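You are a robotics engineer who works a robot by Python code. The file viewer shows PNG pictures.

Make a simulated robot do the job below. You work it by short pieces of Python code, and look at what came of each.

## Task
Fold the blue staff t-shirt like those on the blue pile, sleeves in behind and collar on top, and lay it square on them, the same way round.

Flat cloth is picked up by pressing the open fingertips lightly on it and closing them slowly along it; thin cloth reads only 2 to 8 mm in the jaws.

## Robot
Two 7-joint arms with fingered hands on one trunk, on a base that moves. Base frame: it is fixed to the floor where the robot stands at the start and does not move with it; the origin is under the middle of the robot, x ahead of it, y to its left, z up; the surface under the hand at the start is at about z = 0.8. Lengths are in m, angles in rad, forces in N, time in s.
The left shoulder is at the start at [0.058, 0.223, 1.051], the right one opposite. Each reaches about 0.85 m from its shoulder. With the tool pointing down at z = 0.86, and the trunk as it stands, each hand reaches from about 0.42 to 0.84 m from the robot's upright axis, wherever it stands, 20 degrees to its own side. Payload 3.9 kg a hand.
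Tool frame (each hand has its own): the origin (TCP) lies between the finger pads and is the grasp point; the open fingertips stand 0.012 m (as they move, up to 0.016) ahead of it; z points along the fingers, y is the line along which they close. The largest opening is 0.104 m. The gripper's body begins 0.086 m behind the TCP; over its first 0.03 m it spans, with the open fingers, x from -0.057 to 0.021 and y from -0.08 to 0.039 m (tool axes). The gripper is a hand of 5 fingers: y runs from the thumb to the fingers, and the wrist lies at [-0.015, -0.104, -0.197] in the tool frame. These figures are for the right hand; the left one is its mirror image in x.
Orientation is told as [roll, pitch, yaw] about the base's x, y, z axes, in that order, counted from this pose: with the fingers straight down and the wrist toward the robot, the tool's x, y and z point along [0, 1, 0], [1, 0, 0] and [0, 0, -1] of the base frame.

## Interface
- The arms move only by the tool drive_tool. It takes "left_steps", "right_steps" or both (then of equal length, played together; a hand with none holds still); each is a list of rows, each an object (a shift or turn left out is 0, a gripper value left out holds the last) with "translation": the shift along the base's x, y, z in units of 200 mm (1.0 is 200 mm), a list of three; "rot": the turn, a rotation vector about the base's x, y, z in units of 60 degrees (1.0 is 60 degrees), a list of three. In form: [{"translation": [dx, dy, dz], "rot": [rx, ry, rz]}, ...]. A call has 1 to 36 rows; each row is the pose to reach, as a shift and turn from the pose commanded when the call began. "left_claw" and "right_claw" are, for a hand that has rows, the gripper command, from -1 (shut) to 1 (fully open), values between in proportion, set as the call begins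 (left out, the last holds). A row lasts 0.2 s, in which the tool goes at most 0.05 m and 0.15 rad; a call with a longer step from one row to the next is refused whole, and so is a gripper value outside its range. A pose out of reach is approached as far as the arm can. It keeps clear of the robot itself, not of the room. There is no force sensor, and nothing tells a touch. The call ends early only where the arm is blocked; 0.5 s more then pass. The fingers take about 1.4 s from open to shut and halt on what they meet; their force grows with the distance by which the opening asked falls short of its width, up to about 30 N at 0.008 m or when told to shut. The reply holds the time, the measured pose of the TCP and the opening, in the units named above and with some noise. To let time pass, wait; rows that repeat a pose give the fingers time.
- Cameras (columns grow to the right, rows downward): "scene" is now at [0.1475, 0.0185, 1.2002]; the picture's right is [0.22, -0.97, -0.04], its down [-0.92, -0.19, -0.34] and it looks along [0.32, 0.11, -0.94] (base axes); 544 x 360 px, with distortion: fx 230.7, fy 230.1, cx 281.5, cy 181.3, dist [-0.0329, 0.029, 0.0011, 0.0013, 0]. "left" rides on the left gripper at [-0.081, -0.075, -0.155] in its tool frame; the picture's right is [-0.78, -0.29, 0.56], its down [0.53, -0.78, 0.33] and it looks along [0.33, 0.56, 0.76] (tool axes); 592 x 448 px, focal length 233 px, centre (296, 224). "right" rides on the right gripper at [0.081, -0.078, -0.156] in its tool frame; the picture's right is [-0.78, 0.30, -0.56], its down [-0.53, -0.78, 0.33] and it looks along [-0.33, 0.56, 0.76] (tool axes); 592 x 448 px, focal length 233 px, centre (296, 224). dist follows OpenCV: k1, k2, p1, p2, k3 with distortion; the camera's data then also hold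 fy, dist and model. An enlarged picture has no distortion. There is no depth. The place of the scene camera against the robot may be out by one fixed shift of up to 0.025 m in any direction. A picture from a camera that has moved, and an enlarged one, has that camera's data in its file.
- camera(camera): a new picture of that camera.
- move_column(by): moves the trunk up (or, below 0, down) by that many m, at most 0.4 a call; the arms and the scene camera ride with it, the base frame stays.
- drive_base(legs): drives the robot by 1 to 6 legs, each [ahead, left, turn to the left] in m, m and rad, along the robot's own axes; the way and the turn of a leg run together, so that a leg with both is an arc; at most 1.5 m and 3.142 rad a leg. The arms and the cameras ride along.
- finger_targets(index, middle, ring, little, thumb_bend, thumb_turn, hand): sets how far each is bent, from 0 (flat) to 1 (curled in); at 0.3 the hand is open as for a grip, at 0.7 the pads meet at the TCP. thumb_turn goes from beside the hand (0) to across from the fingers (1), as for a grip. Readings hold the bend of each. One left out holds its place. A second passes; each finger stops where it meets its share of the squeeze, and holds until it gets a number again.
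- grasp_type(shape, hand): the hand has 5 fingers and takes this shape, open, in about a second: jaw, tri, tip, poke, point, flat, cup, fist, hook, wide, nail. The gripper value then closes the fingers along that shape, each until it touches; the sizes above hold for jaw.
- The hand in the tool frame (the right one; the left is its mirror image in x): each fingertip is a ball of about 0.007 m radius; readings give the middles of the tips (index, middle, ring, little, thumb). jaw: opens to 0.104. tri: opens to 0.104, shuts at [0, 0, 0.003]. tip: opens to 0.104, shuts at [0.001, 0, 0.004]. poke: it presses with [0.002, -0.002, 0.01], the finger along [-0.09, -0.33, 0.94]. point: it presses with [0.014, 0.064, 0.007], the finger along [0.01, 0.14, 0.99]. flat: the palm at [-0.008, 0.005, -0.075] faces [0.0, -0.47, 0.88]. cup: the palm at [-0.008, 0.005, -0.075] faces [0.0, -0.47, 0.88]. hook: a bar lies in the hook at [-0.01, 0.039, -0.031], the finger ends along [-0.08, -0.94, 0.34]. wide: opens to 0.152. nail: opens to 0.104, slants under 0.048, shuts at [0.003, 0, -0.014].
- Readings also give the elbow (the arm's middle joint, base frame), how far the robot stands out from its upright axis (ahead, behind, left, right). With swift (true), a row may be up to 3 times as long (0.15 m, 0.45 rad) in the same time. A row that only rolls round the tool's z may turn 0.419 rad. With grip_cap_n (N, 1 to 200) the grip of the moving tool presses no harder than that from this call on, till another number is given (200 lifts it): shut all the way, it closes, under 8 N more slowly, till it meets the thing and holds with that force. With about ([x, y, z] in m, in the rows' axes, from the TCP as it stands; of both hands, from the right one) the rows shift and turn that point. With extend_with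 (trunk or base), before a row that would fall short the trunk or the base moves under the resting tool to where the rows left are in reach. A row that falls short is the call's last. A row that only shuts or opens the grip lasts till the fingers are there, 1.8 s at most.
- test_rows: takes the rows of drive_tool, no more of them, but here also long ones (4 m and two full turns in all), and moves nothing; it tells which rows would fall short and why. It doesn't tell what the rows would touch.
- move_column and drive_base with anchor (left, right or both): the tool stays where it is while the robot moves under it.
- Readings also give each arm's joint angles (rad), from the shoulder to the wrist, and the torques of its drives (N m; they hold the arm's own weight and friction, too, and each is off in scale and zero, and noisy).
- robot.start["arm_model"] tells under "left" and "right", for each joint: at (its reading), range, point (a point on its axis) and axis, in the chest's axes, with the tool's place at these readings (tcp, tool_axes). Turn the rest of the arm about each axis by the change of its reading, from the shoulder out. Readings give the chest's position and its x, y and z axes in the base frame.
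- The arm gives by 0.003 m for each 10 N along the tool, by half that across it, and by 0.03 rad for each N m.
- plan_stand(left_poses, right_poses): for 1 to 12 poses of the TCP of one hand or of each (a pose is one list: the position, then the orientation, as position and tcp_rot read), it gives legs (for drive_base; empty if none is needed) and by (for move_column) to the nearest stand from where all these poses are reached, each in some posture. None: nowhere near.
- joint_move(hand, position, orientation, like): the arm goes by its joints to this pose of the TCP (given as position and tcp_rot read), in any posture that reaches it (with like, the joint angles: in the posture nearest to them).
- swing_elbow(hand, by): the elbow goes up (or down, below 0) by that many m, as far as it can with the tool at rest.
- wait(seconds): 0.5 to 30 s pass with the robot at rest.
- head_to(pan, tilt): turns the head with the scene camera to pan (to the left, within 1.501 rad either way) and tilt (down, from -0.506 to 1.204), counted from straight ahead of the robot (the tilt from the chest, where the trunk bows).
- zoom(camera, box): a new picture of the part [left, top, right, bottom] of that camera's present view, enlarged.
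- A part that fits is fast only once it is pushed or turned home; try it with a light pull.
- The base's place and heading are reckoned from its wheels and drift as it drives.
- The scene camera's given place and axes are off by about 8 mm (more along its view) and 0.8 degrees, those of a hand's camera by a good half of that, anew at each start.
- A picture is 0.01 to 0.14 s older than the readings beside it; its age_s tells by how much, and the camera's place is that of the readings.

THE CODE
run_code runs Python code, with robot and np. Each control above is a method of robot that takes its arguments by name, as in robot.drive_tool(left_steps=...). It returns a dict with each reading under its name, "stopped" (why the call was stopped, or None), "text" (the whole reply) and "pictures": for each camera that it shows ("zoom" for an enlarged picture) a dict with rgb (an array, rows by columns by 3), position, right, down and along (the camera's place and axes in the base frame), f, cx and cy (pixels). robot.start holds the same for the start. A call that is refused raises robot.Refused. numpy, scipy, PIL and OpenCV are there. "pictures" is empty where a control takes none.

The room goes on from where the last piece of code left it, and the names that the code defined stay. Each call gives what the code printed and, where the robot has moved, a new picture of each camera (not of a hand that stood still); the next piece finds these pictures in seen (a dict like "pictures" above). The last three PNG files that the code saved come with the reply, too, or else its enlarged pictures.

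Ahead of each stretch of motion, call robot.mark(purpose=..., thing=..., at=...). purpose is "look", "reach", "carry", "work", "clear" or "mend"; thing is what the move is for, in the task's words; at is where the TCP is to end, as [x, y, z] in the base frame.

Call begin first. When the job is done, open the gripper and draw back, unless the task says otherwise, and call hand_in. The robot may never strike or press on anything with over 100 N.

Request:
begin()

```text
The code runs in /workdir/runs/start0.
t: 0.0
left_position: [0.5013, 0.2178, 1.1022]
left_tcp_rot: [0.0, 0.002, -0.002]
left_width: 0.1037
left_shape: jaw
left_bend: [0.3, 0.3, 0.3, 0.3, 0.3, 0.97]
left_fingertips: [[-0.0065, 0.0583, 0.0024], [0.0112, 0.0585, 0.0036], [0.0282, 0.06, -0.0003], [0.0436, 0.0572, -0.0195], [-0.0001, -0.059, 0.0014]]
left_joint angles: [1.815, 0.719, -0.792, 1.815, 1.22, -2.012, 0.848]
left_joint torques: [13.54, -1.36, 4.53, -1.49, -0.44, 0.51, -0.02]
left_elbow: [0.312, 0.428, 1.084]
right_position: [0.4815, -0.2154, 1.0674]
right_tcp_rot: [0.0, 0.002, 0.0]
right_width: 0.1037
right_shape: jaw
right_bend: [0.3, 0.3, 0.3, 0.3, 0.3, 0.97]
right_fingertips: [[0.0055, 0.0581, 0.0031], [-0.0115, 0.0594, 0.0038], [-0.028, 0.059, 0.0004], [-0.0428, 0.0571, -0.0189], [0.0003, -0.0593, 0.0023]]
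right_joint angles: [1.761, 0.799, -0.827, 1.965, -1.881, 1.962, -2.197]
right_joint torques: [12.56, 0.7, 5.95, 0.09, -0.44, -0.63, -0.05]
right_elbow: [0.296, -0.448, 1.07]
trunk travel left (down, up): [-0.175, 0.216]
robot x, y, heading: [0.0011, 0.0006, -0.0]
stands out: [0.58, 0.42, 0.51, 0.53]
chest position: [0.0205, -0.0, 1.0567]
chest axes: [[0.9857, 0.0, -0.1686], [0.0, 1.0, 0.0], [0.1686, 0.0, 0.9857]]
head pan, tilt: [0.223, 1.059]
at 0 s; pictures: scene, right, left
```

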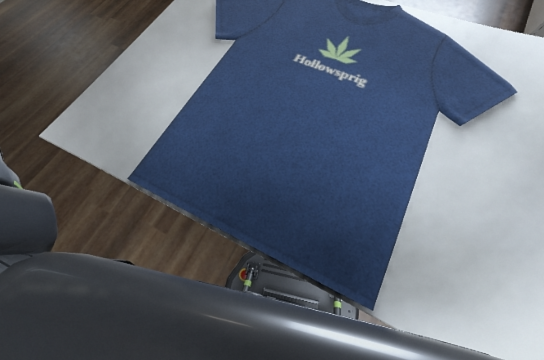

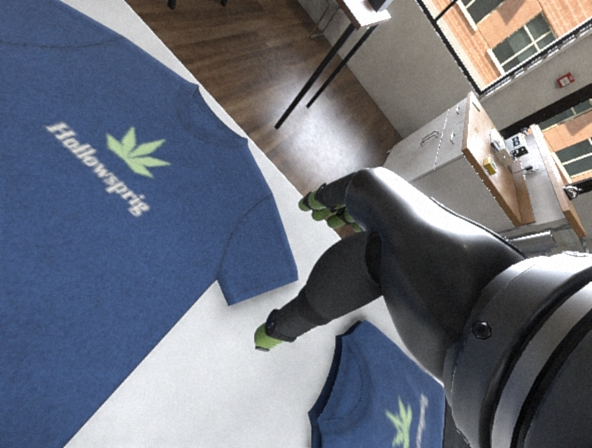

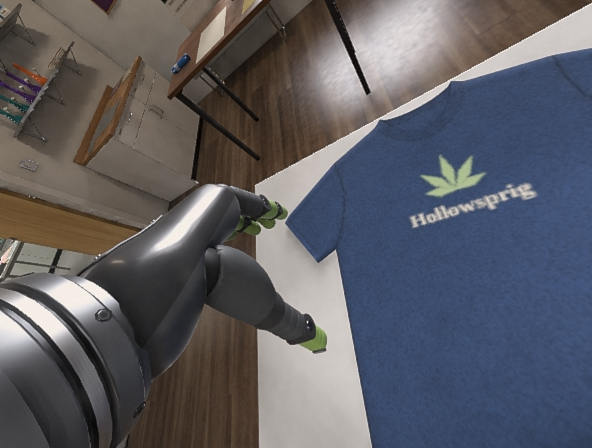

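```python
import json
s=robot.start
print(s.keys())
for k,v in s['pictures'].items():
    print(k,{a:(b if a!='rgb' else b.shape) for a,b in v.items()})
print(s['arm_model'])
print(s.get('text'))
from PIL import Image
for k,v in s['pictures'].items():
    im=Image.fromarray(v['rgb']); im=im.resize((im.width*2,im.height*2),Image.LANCZOS); im.save(f'st_{k}.png')
```

```text
dict_keys(['stopped', 'text', 't', 'left_position', 'left_tcp_rot', 'left_width', 'left_shape', 'left_bend', 'left_fingertips', 'left_joint angles', 'left_joint torques', 'left_elbow', 'right_position', 'right_tcp_rot', 'right_width', 'right_shape', 'right_bend', 'right_fingertips', 'right_joint angles', 'right_joint torques', 'right_elbow', 'trunk travel left (down, up)', 'robot x, y, heading', 'stands out', 'chest position', 'chest axes', 'head pan, tilt', 'pictures', 'arm_model'])
scene {'position': array([0.1475, 0.0185, 1.2002]), 'right': array([ 0.2192, -0.975 , -0.0375]), 'down': array([-0.9206, -0.1939, -0.3388]), 'along': array([ 0.3231,  0.1088, -0.9401]), 'f': 230.7, 'cx': 281.5, 'cy': 181.3, 'fy': 230.1, 'dist': array([-0.0329,  0.029 ,  0.0011,  0.0013,  0.    ]), 'model': 'radial', 'age_s': 0.112, 'rgb': (360, 544, 3)}
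right {'position': array([ 0.4033, -0.1344,  1.2236]), 'right': array([ 0.2978, -0.776 ,  0.556 ]), 'down': array([-0.7772, -0.5352, -0.3308]), 'along': array([ 0.5544, -0.3336, -0.7625]), 'f': 233.1, 'cx': 296.0, 'cy': 224.0, 'age_s': 0.121, 'rgb': (448, 592, 3)}
left {'position': array([0.4266, 0.1375, 1.2569]), 'right': array([-0.2966, -0.7762, -0.5563]), 'down': array([-0.7778,  0.5344, -0.3309]), 'along': array([ 0.5541,  0.3345, -0.7622]), 'f': 233.1, 'cx': 296.0, 'cy': 224.0, 'age_s': 0.119, 'rgb': (448, 592, 3)}
{'left': {'at': [1.81514, 0.71908, -0.79151, 1.81584, 1.21981, -2.01184, 0.84875], 'range': [[-1.15192, 2.96706], [-0.40143, 2.56563], [-2.56563, 2.56563], [0.03491, 2.51327], [-2.86234, 2.86234], [-2.00713, 2.00713], [-3.00197, 3.00197]], 'point': [[0.0378, 0.1536, 0.0004], [0.0378, 0.2231, 0.0004], [0.1095, 0.2878, 0.0184], [0.2825, 0.4282, 0.0764], [0.3074, 0.3727, 0.1542], [0.3275, 0.233, 0.3038], [0.3676, 0.233, 0.2661]], 'axis': [[0.0, -1.0, 0.0], [-0.2439, 0.0, 0.9698], [-0.7297, -0.6587, -0.1835], [0.6224, -0.5287, -0.5771], [-0.0976, 0.6791, -0.7275], [-0.5151, -0.6599, -0.5469], [-0.7284, 0.0008, 0.6851]], 'slides': [False, False, False, False, False, False, False], 'tcp': [0.4638, 0.2179, 0.1271], 'tool_axes': [[0.0015, 1.0, 0.0004], [0.9855, -0.0015, 0.1694], [0.1694, 0.0002, -0.9855]]}, 'right': {'at': [1.76191, 0.79919, -0.82659, 1.96559, -1.88077, 1.96105, -2.19772], 'range': [[-1.15192, 2.96706], [-0.40143, 2.56563], [-2.56563, 2.56563], [0.03491, 2.51327], [-2.86234, 2.86234], [-2.00713, 2.00713], [-3.00197, 3.00197]], 'point': [[0.0378, -0.1535, 0.0004], [0.0378, -0.223, 0.0004], [0.105, -0.2935, 0.0135], [0.2697, -0.4476, 0.0595], [0.2944, -0.3844, 0.1313], [0.3139, -0.2303, 0.2661], [0.3539, -0.2303, 0.2285]], 'axis': [[0.0, -1.0, 0.0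], [0.1919, 0.0, -0.9814], [0.6843, -0.7168, 0.1338], [-0.6177, -0.4723, 0.6288], [0.0945, 0.7492, 0.6556], [-0.555, 0.5863, -0.5901], [0.7284, 0.0, -0.6852]], 'slides': [False, False, False, False, False, False, False], 'tcp': [0.4502, -0.2153, 0.0894], 'tool_axes': [[-0.0003, 1.0, -0.0003], [0.9856, 0.0003, 0.1694], [0.1694, -0.0003, -0.9856]]}}
t: 0.0
left_position: [0.5013, 0.2178, 1.1022]
left_tcp_rot: [0.0, 0.002, -0.002]
left_width: 0.1037
left_shape: jaw
left_bend: [0.3, 0.3, 0.3, 0.3, 0.3, 0.97]
left_fingertips: [[-0.0065, 0.0583, 0.0024], [0.0112, 0.0585, 0.0036], [0.0282, 0.06, -0.0003], [0.0436, 0.0572, -0.0195], [-0.0001, -0.059, 0.0014]]
left_joint angles: [1.815, 0.719, -0.792, 1.815, 1.22, -2.012, 0.848]
left_joint torques: [13.54, -1.36, 4.53, -1.49, -0.44, 0.51, -0.02]
left_elbow: [0.312, 0.428, 1.084]
right_position: [0.4815, -0.2154, 1.0674]
right_tcp_rot: [0.0, 0.002, 0.0]
right_width: 0.1037
right_shape: jaw
right_bend: [0.3, 0.3, 0.3, 0.3, 0.3, 0.97]
right_fingertips: [[0.0055, 0.0581, 0.0031], [-0.0115, 0.0594, 0.0038], [-0.028, 0.059, 0.0004], [-0.0428, 0.0571, -0.0189], [0.0003, -0.0593, 0.0023]]
right_joint angles: [1.761, 0.799, -0.827, 1.965, -1.881, 1.962, -2.197]
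right_joint torques: [12.56, 0.7, 5.95, 0.09, -0.44, -0.63, -0.05]
right_elbow: [0.296, -0.448, 1.07]
trunk travel left (down, up): [-0.175, 0.216]
robot x, y, heading: [0.0011, 0.0006, -0.0]
stands out: [0.58, 0.42, 0.51, 0.53]
chest position: [0.0205, -0.0, 1.0567]
chest axes: [[0.9857, 0.0, -0.1686], [0.0, 1.0, 0.0], [0.1686, 0.0, 0.9857]]
head pan, tilt: [0.223, 1.059]
at 0 s; pictures: st_scene.png, st_right.png, st_left.png
```

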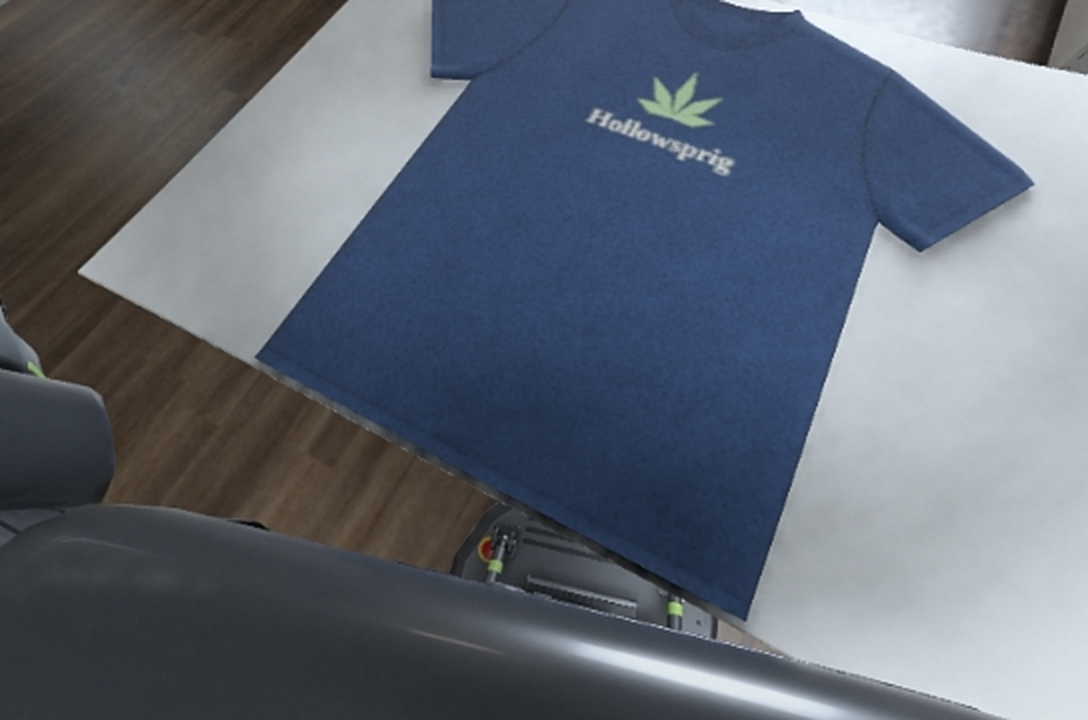

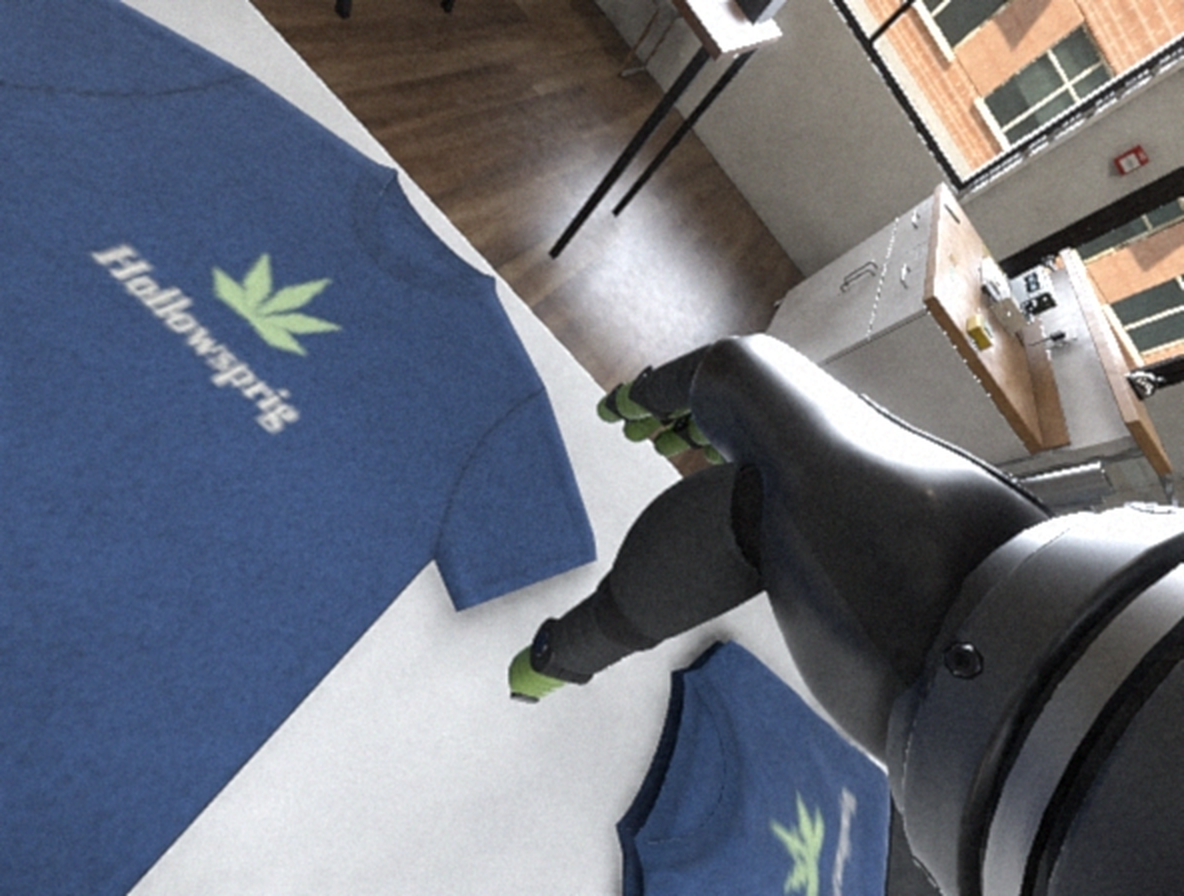

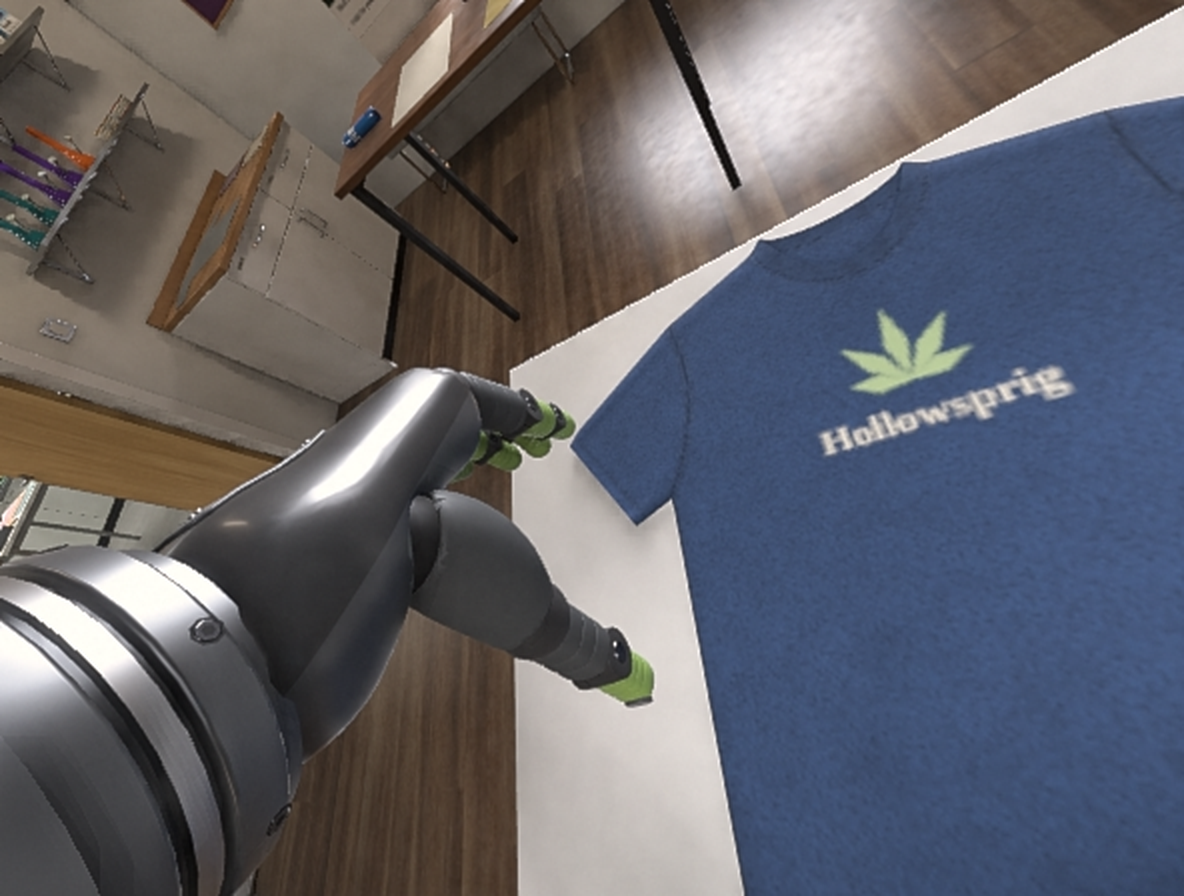

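```python
robot.mark(purpose="look", thing="blue pile", at=[0.4815,-0.2154,1.0674])
r=robot.head_to(pan=-0.85, tilt=0.85)
print(r['text'])
```

```text
t: 1.7
left_position: [0.5015, 0.2175, 1.1021]
left_tcp_rot: [0.0, 0.002, -0.002]
left_width: 0.1037
left_shape: jaw
left_bend: [0.3, 0.3, 0.3, 0.3, 0.3, 0.97]
left_fingertips: [[-0.0065, 0.0583, 0.0024], [0.0112, 0.0585, 0.0036], [0.0282, 0.06, -0.0003], [0.0436, 0.0572, -0.0195], [-0.0001, -0.059, 0.0014]]
left_joint angles: [1.815, 0.717, -0.792, 1.815, 1.22, -2.012, 0.848]
left_joint torques: [13.61, -1.21, 4.65, -1.74, -0.43, 0.49, 0.0]
left_elbow: [0.312, 0.428, 1.084]
right_position: [0.4817, -0.2158, 1.0673]
right_tcp_rot: [0.0, 0.002, 0.0]
right_width: 0.1037
right_shape: jaw
right_bend: [0.3, 0.3, 0.3, 0.3, 0.3, 0.97]
right_fingertips: [[0.0055, 0.0581, 0.0031], [-0.0115, 0.0594, 0.0038], [-0.028, 0.059, 0.0004], [-0.0428, 0.0571, -0.0189], [0.0003, -0.0593, 0.0023]]
right_joint angles: [1.761, 0.799, -0.827, 1.963, -1.88, 1.96, -2.199]
right_joint torques: [12.51, 0.31, 5.85, 0.05, -0.42, -0.59, -0.02]
right_elbow: [0.296, -0.448, 1.07]
trunk travel left (down, up): [-0.175, 0.216]
robot x, y, heading: [0.0011, 0.0006, -0.0]
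stands out: [0.58, 0.42, 0.51, 0.53]
chest position: [0.0204, -0.0001, 1.0567]
chest axes: [[0.9857, 0.0, -0.1685], [0.0, 1.0, 0.0001], [0.1685, -0.0001, 0.9857]]
head pan, tilt: [-0.848, 0.848]
at 2 s; pictures: scene
```

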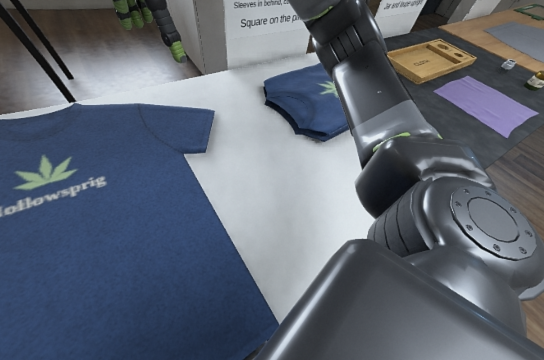

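```python
sc1=seen['scene']
print({a:(b if a!='rgb' else b.shape) for a,b in sc1.items()})
z=robot.zoom(camera='scene',box=[200,0,440,160])
Image.fromarray(z['pictures']['zoom']['rgb']).save('z1.png')
z1=z['pictures']['zoom']
z=robot.zoom(camera='right',box=[280,290,490,448])
Image.fromarray(z['pictures']['zoom']['rgb']).save('z2.png')
z2=z['pictures']['zoom']
print({a:(b if a!='rgb' else b.shape) for a,b in z2.items()})
```

```text
{'position': array([ 0.1371, -0.0764,  1.2218]), 'right': array([-0.7399, -0.6607,  0.1265]), 'down': array([-0.6001,  0.5633, -0.568 ]), 'along': array([ 0.3041, -0.4961, -0.8133]), 'f': 230.7, 'cx': 281.5, 'cy': 181.3, 'fy': 230.1, 'dist': array([-0.0329,  0.029 ,  0.0011,  0.0013,  0.    ]), 'model': 'radial', 'age_s': 0.094, 'rgb': (360, 544, 3)}
{'position': array([ 0.4036, -0.1348,  1.2236]), 'right': array([ 0.2983, -0.7761,  0.5556]), 'down': array([-0.7776, -0.5351, -0.3301]), 'along': array([ 0.5536, -0.3336, -0.7631]), 'f': 657.1, 'cx': 45.1, 'cy': -183.5, 'age_s': 0.104, 'rgb': (448, 592, 3)}
at 2 s; pictures: z1.png, z2.png
```

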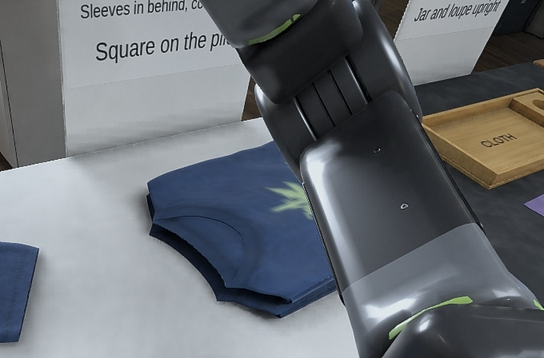

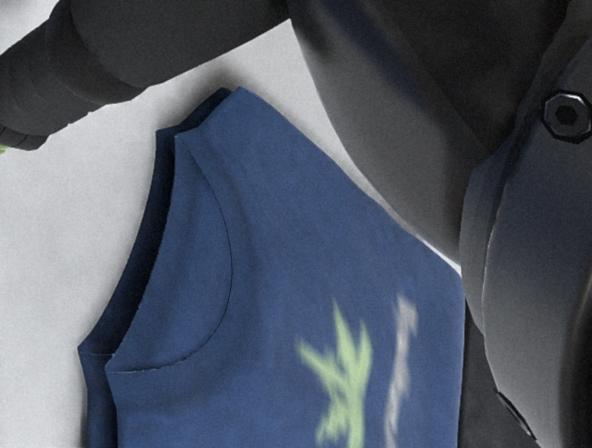

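```python
import cv2
from PIL import ImageDraw
def proj(p,X):
    X=np.asarray(X,float); d=X-p['position']
    x=d@p['right']; y=d@p['down']; z=d@p['along']
    z=np.where(z<1e-3,np.nan,z)
    a=x/z;b=y/z
    if 'dist' in p and p['dist'] is not None:
        k1,k2,p1,p2,k3=p['dist']; r2=a*a+b*b
        f=1+k1*r2+k2*r2**2+k3*r2**3
        a,b=a*f+2*p1*a*b+p2*(r2+2*a*a), b*f+p1*(r2+2*b*b)+2*p2*a*b
    return np.stack([p['cx']+p['f']*a,p['cy']+p.get('fy',p['f'])*b],-1)
def ray(p,uv):
    u,v=uv
    if 'dist' in p and p['dist'] is not None:
        K=np.array([[p['f'],0,p['cx']],[0,p.get('fy',p['f']),p['cy']],[0,0,1]])
        a,b=cv2.undistortPoints(np.array([[[u,v]]],float),K,np.array(p['dist'],float))[0,0]
    else: a=(u-p['cx'])/p['f']; b=(v-p['cy'])/p['f']
    d=a*p['right']+b*p['down']+p['along']; return d/np.linalg.norm(d)
def hit(p,uv,z=0.8):
    d=ray(p,uv); t=(z-p['position'][2])/d[2]; return p['position']+t*d
def tri(obs):
    A=np.zeros((3,3));b=np.zeros(3)
    for p,uv in obs:
        d=ray(p,uv);M=np.eye(3)-np.outer(d,d);A+=M;b+=M@p['position']
    X=np.linalg.solve(A,b)
    res=[np.linalg.norm(np.cross(X-p['position'],ray(p,uv))) for p,uv in obs]
    return X,res
def ortho(p,xr=(0.0,1.0),yr=(-0.9,0.7),z=0.8,s=700,grid=True,step=0.1):
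    W=int((yr[1]-yr[0])*s);H=int((xr[1]-xr[0])*s)
    yy=yr[1]-(np.arange(W)+.5)/s; xx=xr[1]-(np.arange(H)+.5)/s
    Y,X=np.meshgrid(yy,xx); P=np.stack([X,Y,np.full_like(X,z)],-1)
    uv=np.nan_to_num(proj(p,P),nan=-10).astype(np.float32)
    im=cv2.remap(p['rgb'],uv[...,0],uv[...,1],cv2.INTER_CUBIC)
    im=Image.fromarray(im)
    if grid:
        d=ImageDraw.Draw(im,'RGBA')
        for x in np.arange(np.ceil(xr[0]/step-1e-6)*step,xr[1]+1e-6,step):
            v=(xr[1]-x)*s; d.line([(0,v),(W,v)],fill=(255,255,0,90)); d.text((2,v+1),f'{x:.2f}',fill=(255,0,0,255))
        for y in np.arange(np.ceil(yr[0]/step-1e-6)*step,yr[1]+1e-6,step):
            u=(yr[1]-y)*s; d.line([(u,0),(u,H)],fill=(255,255,0,90)); d.text((u+2,2),f'{y:.2f}',fill=(255,0,0,255))
    return im
P0=robot.start['pictures']
ortho(P0['scene']).save('o1.png'); ortho(P0['right']).save('o2.png'); ortho(sc1).save('o3.png')
# triangulate
L,R,S=P0['left'],P0['right'],P0['scene']
pts={'leaf_top':[(L,(884/2,310/2)),(R,(330/2,279/2)),(S,(696/2,72/2))],
'collarR':[(L,(904/2,162/2)),(R,(494/2,277/2)),(S,(800/2,11/2))],
'collarL':[(L,(757/2,240/2)),(R,(395/2,169/2))],
'armpitR':[(R,(435/2,560/2)),(S,(878/2,222/2)),(sc1,(184,153))],
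'slvR_low':[(R,(458/2,611/2)),(S,(922/2,251/2)),(sc1,(206,153))],
'slvR_top':[(R,(596/2,560/2)),(S,(1034/2,183/2)),(sc1,(214,110))],
'armpitL':[(L,(673/2,498/2)),(S,(472/2,79/2))],
'slvL_low':[(L,(638/2,524/2)),(S,(431/2,77/2))]}
for k,o in pts.items():
    X,res=tri(o); print(k,X.round(3),np.round(res,4),[hit(p,uv).round(3)[:2].tolist() for p,uv in o])
```

```text
leaf_top [ 0.703 -0.005  0.788] [0.0008 0.007  0.0071] [[0.697, -0.002], [0.7, -0.003], [0.678, -0.009]]
collarR [ 0.854 -0.126  0.776] [0.0014 0.0083 0.0087] [[0.835, -0.114], [0.837, -0.12], [0.804, -0.122]]
collarL [0.883 0.035 0.793] [0.001 0.001] [[0.875, 0.037], [0.877, 0.032]]
armpitR [ 0.517 -0.226  0.783] [0.0057 0.002  0.0067] [[0.513, -0.217], [0.5, -0.215], [0.504, -0.227]]
slvR_low [ 0.486 -0.266  0.784] [0.0055 0.0007 0.005 ] [[0.484, -0.256], [0.473, -0.256], [0.471, -0.264]]
slvR_top [ 0.6   -0.386  0.779] [0.0019 0.0021 0.0039] [[0.591, -0.372], [0.576, -0.363], [0.582, -0.375]]
armpitL [0.656 0.275 0.769] [0.0029 0.0029] [[0.641, 0.269], [0.621, 0.254]]
slvL_low [0.649 0.328 0.771] [0.0019 0.0019] [[0.635, 0.318], [0.616, 0.305]]
at 2 s; pictures: o1.png, o2.png, o3.png
```

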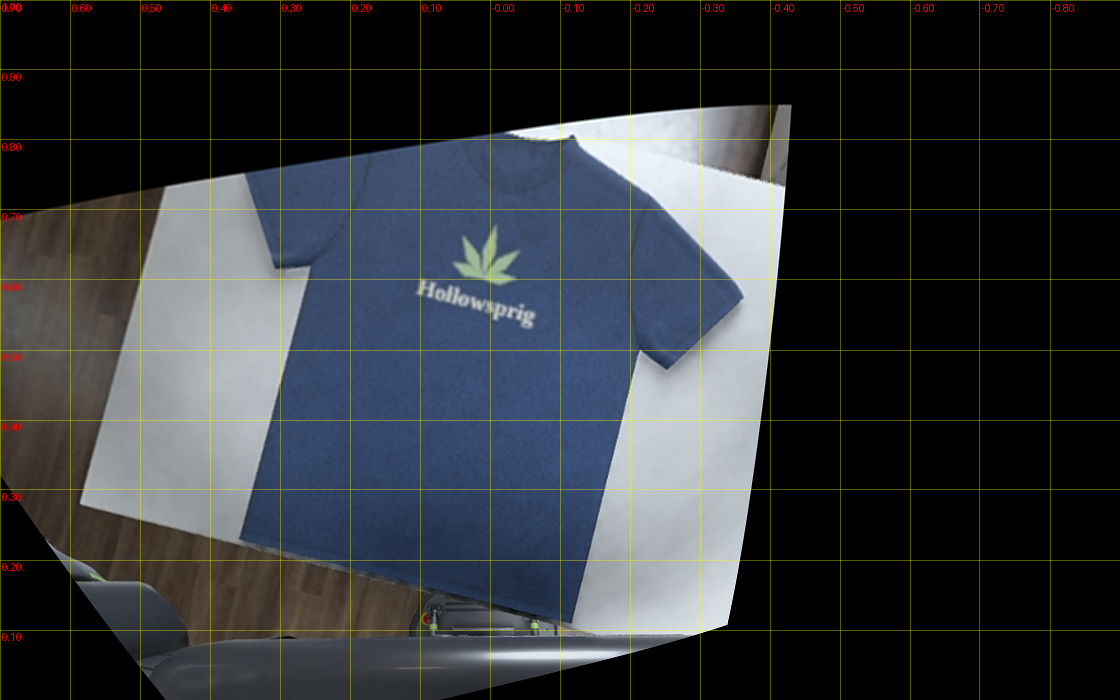

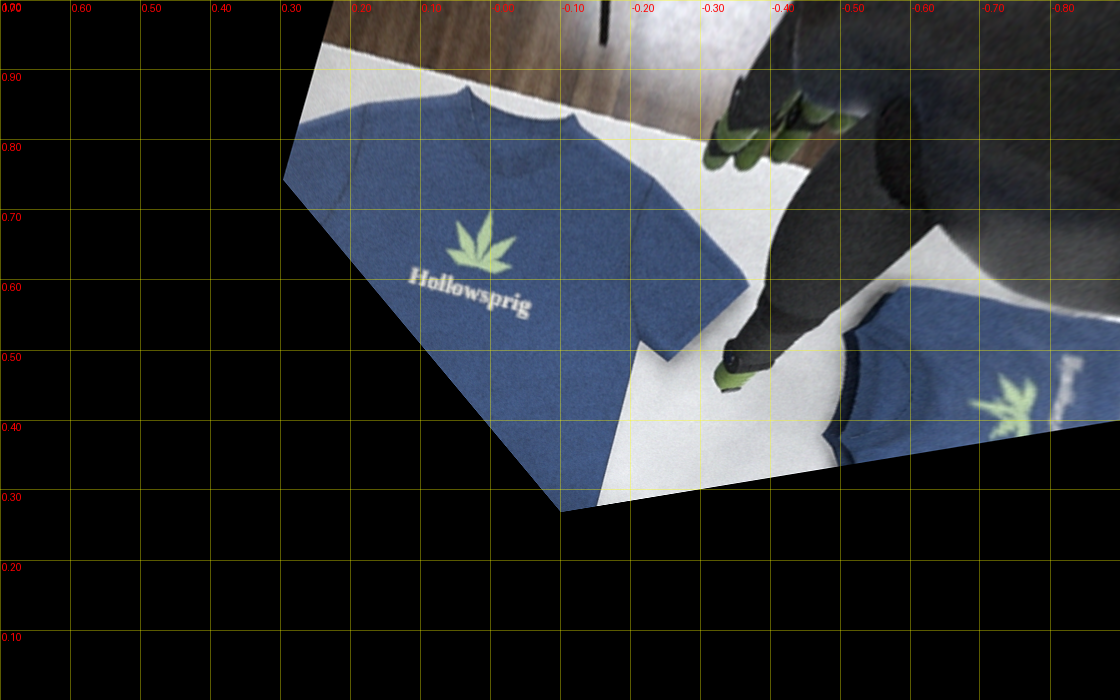

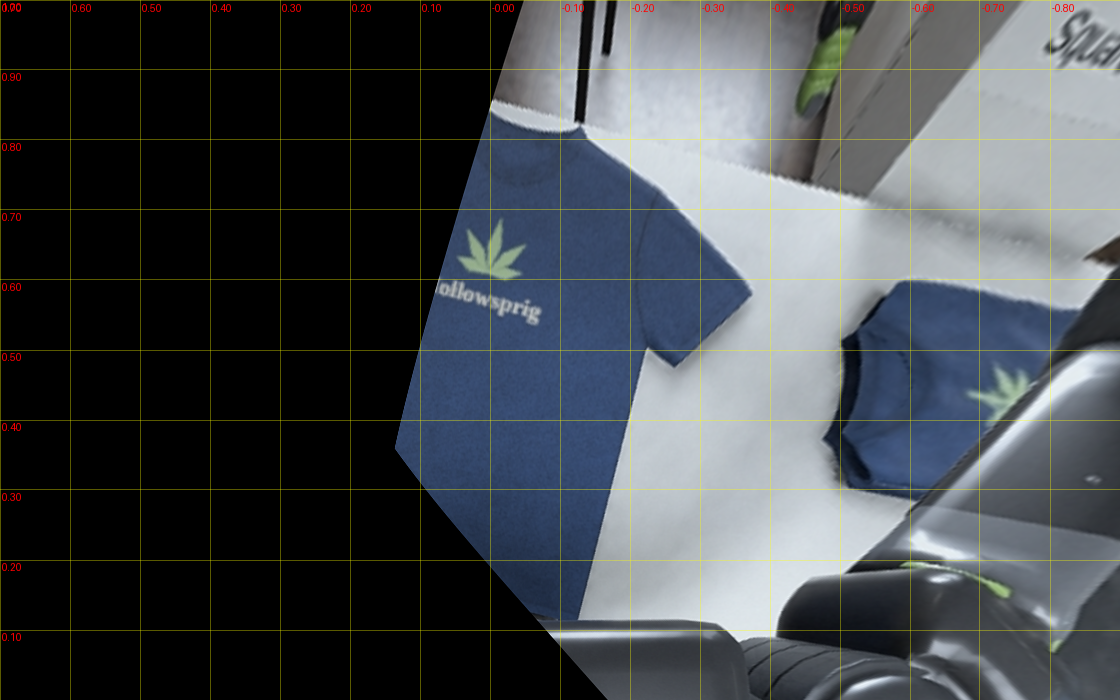

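```python
def zoom(cam,box,name):
    z=robot.zoom(camera=cam,box=box)['pictures']['zoom']
    im=Image.fromarray(z['rgb']); im=im.resize((im.width*2,im.height*2),Image.LANCZOS); im.save(name); return z
za=zoom('right',[200,220,320,311],'za.png')
zb=zoom('left',[360,60,480,151],'zb.png')
zc=zoom('scene',[245,55,365,155],'zc.png')
```

```text
at 2 s; pictures: za.png, zb.png, zc.png
```

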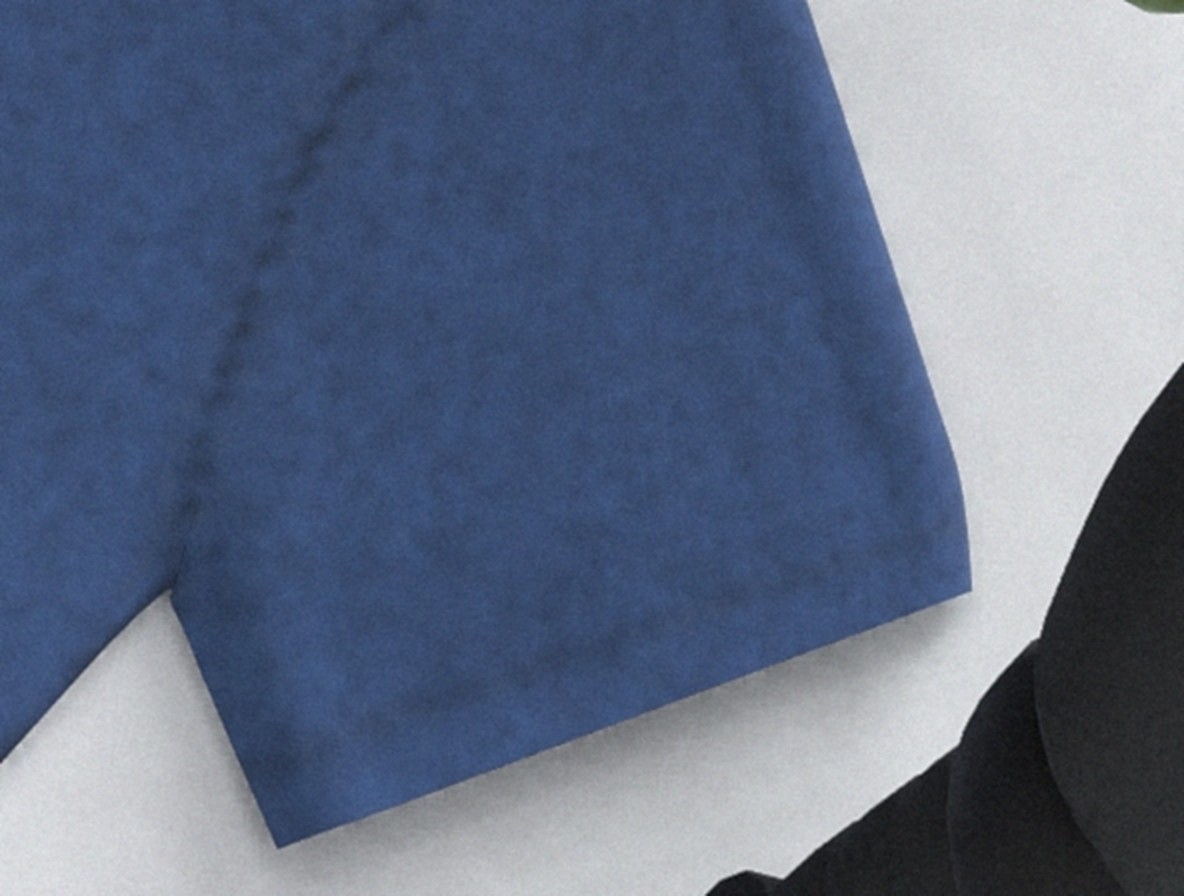

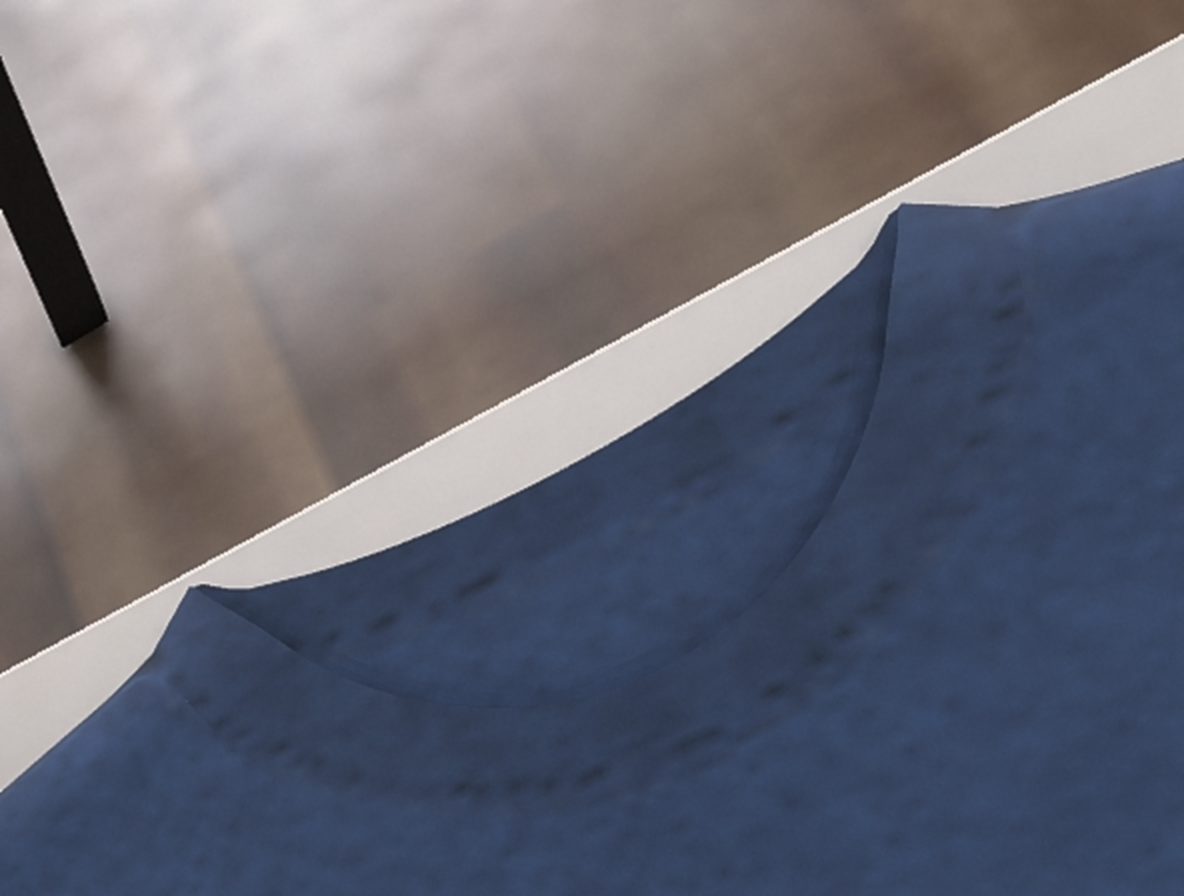

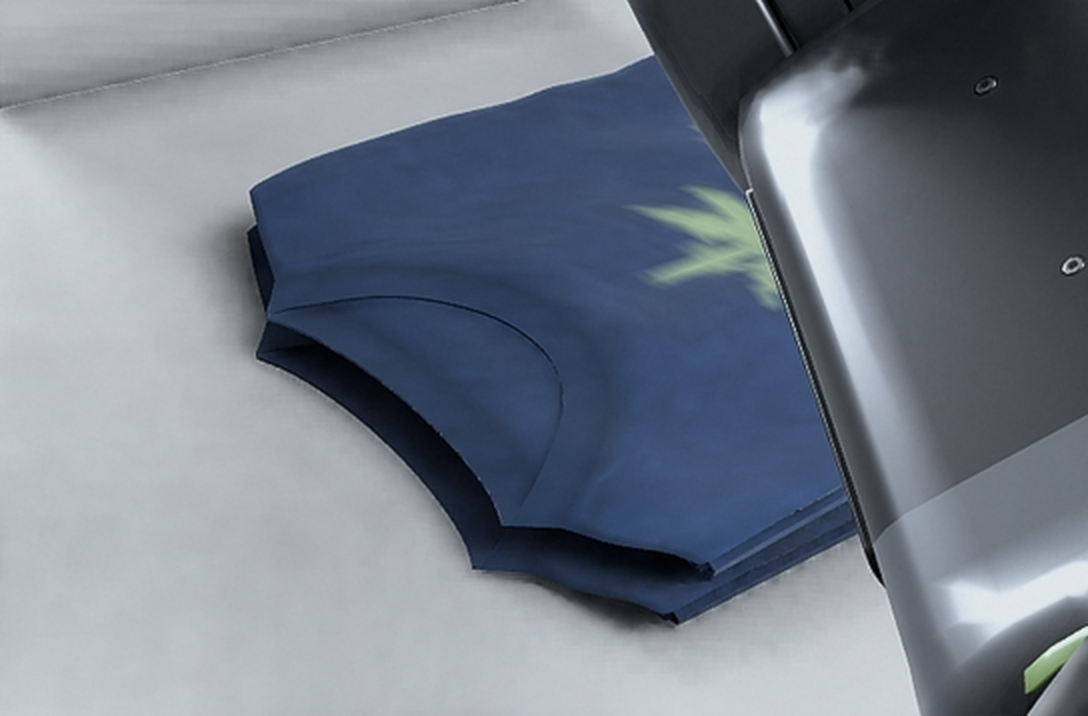

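```python
ortho(L,xr=(-1.0,3.0),yr=(-1,3.0),z=0.0,s=220,step=0.5).save('o1.png')
ortho(L,xr=(0,1.1),yr=(-0.5,0.8),z=0.79,s=800).save('o2.png')
ortho(S,xr=(-1.0,2.0),yr=(-1,2.5),z=0.0,s=280,step=0.25).save('o3.png')
```

```text
at 2 s; pictures: o1.png, o2.png, o3.png
```

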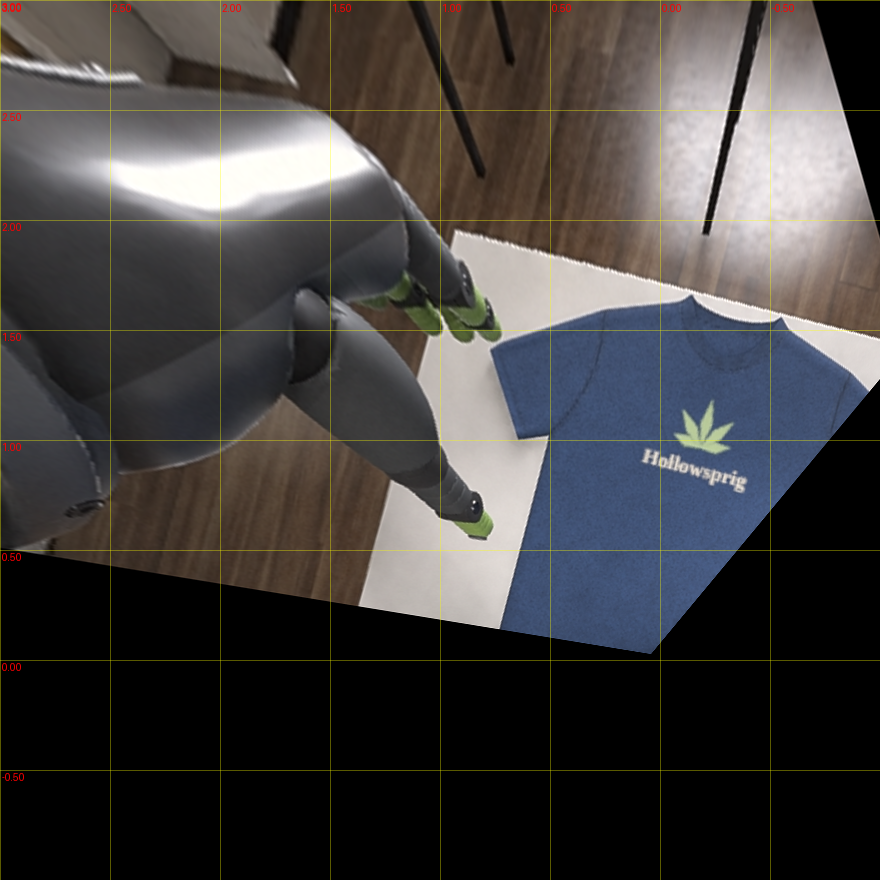

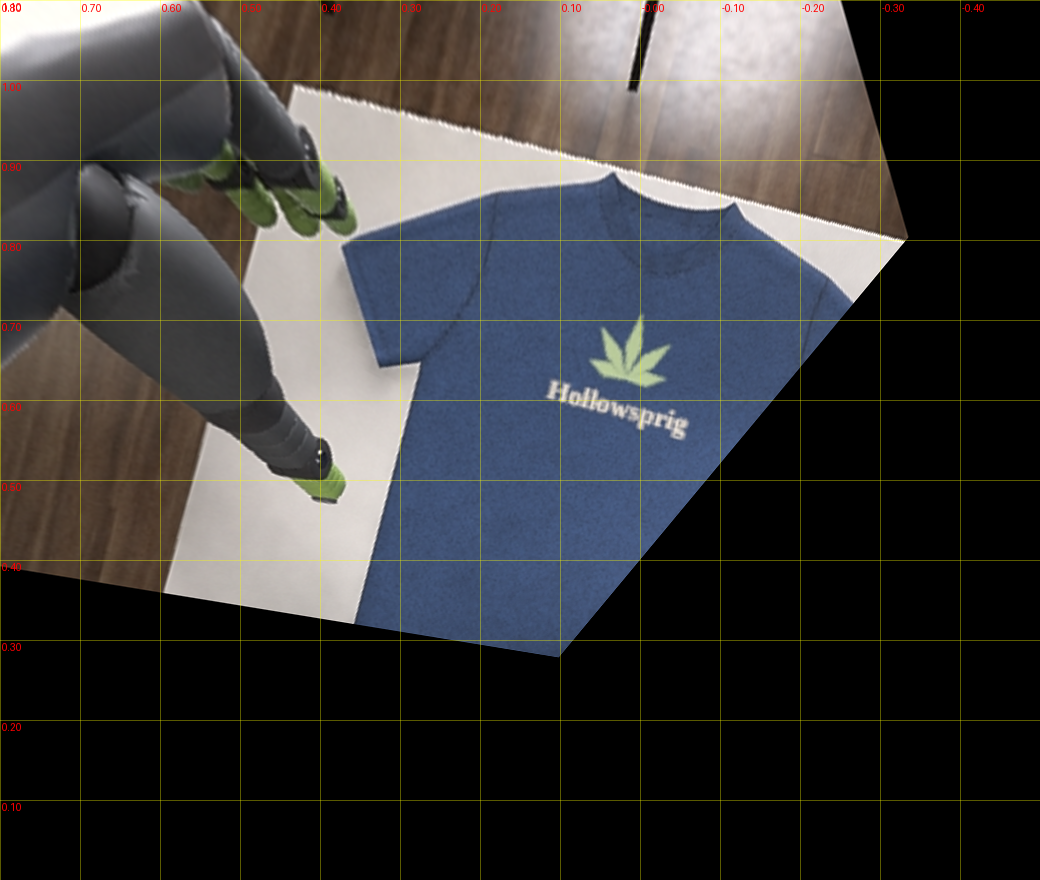

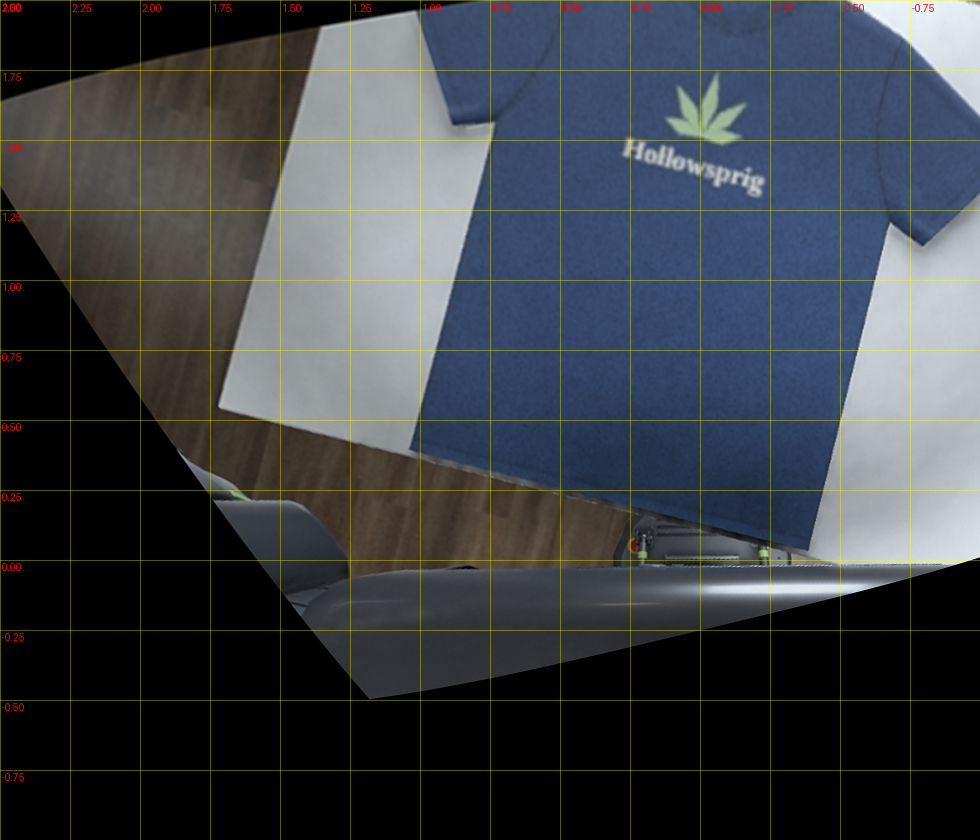

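```python
from scipy.spatial.transform import Rotation as Rot
from scipy.optimize import least_squares
AM=robot.start['arm_model']
R0=np.array([[0,1,0],[1,0,0],[0,0,-1]],float).T  # columns tool x,y,z
def rpy2R(rpy): return Rot.from_euler('xyz',rpy).as_matrix()@R0
def R2rpy(Rm): return Rot.from_matrix(Rm@R0.T).as_euler('xyz')
def rod(ax,a):
    x,y,z=ax;K=np.array([[0,-z,y],[z,0,-x],[-y,x,0]]);return np.eye(3)+np.sin(a)*K+(1-np.cos(a))*K@K
def fk(h,q,full=False):
    m=AM[h];Rm=np.eye(3);t=np.zeros(3);ps=[];axs=[]
    for i in range(7):
        p=np.array(m['point'][i]);a=np.array(m['axis'][i]);a=a/np.linalg.norm(a)
        ps.append(Rm@p+t);axs.append(Rm@a)
        Ri=rod(a,q[i]-m['at'][i]);t=Rm@(p-Ri@p)+t;Rm=Rm@Ri
    P=Rm@np.array(m['tcp'])+t;T=Rm@np.array(m['tool_axes']).T
    return (P,T,np.array(ps),np.array(axs)) if full else (P,T)
st=robot.start
Cp=np.array(st['chest position']);Ca=np.array(st['chest axes']).T
for h in('left','right'):
    P,T=fk(h,st[h+'_joint angles']);print(h,Cp+Ca@P,st[h+'_position'],R2rpy(Ca@T))
def ik(h,P,T,q0,Cp=Cp,Ca=Ca,it=60):
    Pc=Ca.T@(np.array(P)-Cp);Tc=Ca.T@T;q=np.array(q0,float);rg=np.array(AM[h]['range'])
    for k in range(it):
        p,t,ps,axs=fk(h,q,True)
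        e=np.r_[Pc-p,0.3*Rot.from_matrix(Tc@t.T).as_rotvec()]
        if np.linalg.norm(e)<5e-4:break
        J=np.r_[np.cross(axs,p-ps).T,0.3*axs.T]
        free=np.ones(7,bool)
        for _ in range(3):
            Jf=J*free;dq=Jf.T@np.linalg.solve(Jf@Jf.T+1e-4*np.eye(6),e)
            bad=((q<=rg[:,0]+0.011)&(dq<0))|((q>=rg[:,1]-0.011)&(dq>0))
            if not bad.any():break
            free&=~bad
        s=np.abs(dq).max()
        if s>0.3:dq*=0.3/s
        q=np.clip(q+dq,rg[:,0]+0.01,rg[:,1]-0.01)
    return q,np.linalg.norm(e),Cp+Ca@ps[3]
for dz in (0,0.15):
  for yaw in (0,):
    print('dz',dz,'yaw',yaw)
    for x in np.arange(0.95,0.15,-0.05):
        row=''
        for y in np.arange(0.6,-0.31,-0.05):
            q,e,el=ik('left',[x,y,0.8],rpy2R([0,0,yaw]),st['left_joint angles'],Cp+[0,0,dz])
            row+='#' if e<2e-3 else '.'
        print(f'{x:.2f}',row)
print(robot.plan_stand(left_poses=[[0.5,0.3,1.45,0,-0.8,0]],right_poses=[[0.5,-0.3,1.45,0,-0.8,0]]))
```

```text
left [0.49919243 0.21800277 1.10355553] [0.5013, 0.2178, 1.1022] [ 0.00061563  0.00031946 -0.00166812]
right [ 0.47939591 -0.21546389  1.06838247] [0.4815, -0.2154, 1.0674] [-0.00049543  0.0010615  -0.00110413]
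dz 0 yaw 0
0.95 ...................
0.90 ...................
0.85 ...................
0.80 ...................
0.75 ....#########......
0.70 ..#############....
0.65 ################...
0.60 #################..
0.55 #################..
0.50 #################..
0.45 #################..
0.40 #################..
0.35 ######.....######..
0.30 #####.......#####..
0.25 ####.........###...
0.20 ####.........#.....
dz 0.15 yaw 0
0.95 ...................
0.90 ...................
0.85 ...................
0.80 ...................
0.75 ......#####........
0.70 ...###########.....
0.65 .##############....
0.60 ################...
0.55 #################..
0.50 #################..
0.45 #################..
0.40 #################..
0.35 #################..
0.30 #################..
0.25 #######...#######..
0.20 ######.....#####...
{'stopped': None, 'text': 'legs: []\nby: 0.1', 'legs': [], 'by': 0.1, 'pictures': {}}
at 2 s; pictures: scene
```

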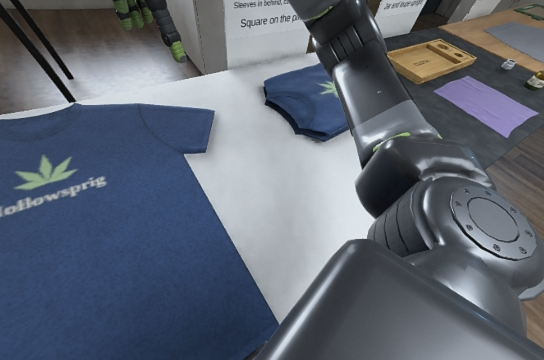

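```python
def orthoT(p,O,ang,ur,vr,z,s=900,step=0.1,grid=True):
    U=np.array([np.cos(ang),np.sin(ang),0]);V=np.array([-np.sin(ang),np.cos(ang),0])
    q=dict(p);M=np.array([U,V,[0,0,1]])
    q['position']=M@(p['position']-np.array([O[0],O[1],0]))
    for k in('right','down','along'):q[k]=M@p[k]
    return ortho(q,ur,vr,z,s,grid,step)
# dense match between the two hand cameras for plane height
def gray(im): return np.asarray(im.convert('RGB')).astype(np.float32)
for z in (0.77,0.78,0.79,0.80,0.81):
    a=gray(ortho(L,(0.54,0.74),(-0.10,0.16),z,2000,False))[...,1];b=gray(ortho(R,(0.54,0.74),(-0.10,0.16),z,2000,False))[...,1]
    sh,rs=cv2.phaseCorrelate(cv2.GaussianBlur(a,(0,0),3),cv2.GaussianBlur(b,(0,0),3))
    res=cv2.matchTemplate(b,a[50:-50,50:-50],cv2.TM_CCOEFF_NORMED);_,mx,_,loc=cv2.minMaxLoc(res)
    print(z,(np.array(loc)-50)/2,round(mx,3))
O=np.array([0.288,0.613]);ang=np.radians(-14.3)
orthoT(L,O,ang,(-0.05,0.8),(-1.0,0.1),0.79,1000,0.05).save('o1.png')
orthoT(R,O,ang,(-0.05,0.8),(-1.5,-0.3),0.79,1000,0.05).save('o2.png')
orthoT(S,O,ang,(-0.05,0.8),(-1.0,0.1),0.78,1000,0.05).save('o3.png')
```

```text
0.77 [-16.5   0.5] 0.981
0.78 [-10.5   1. ] 0.983
0.79 [-4.  2.] 0.985
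0.8 [2.  2.5] 0.987
0.81 [8.  3.5] 0.989
at 2 s; pictures: o1.png, o2.png, o3.png
```

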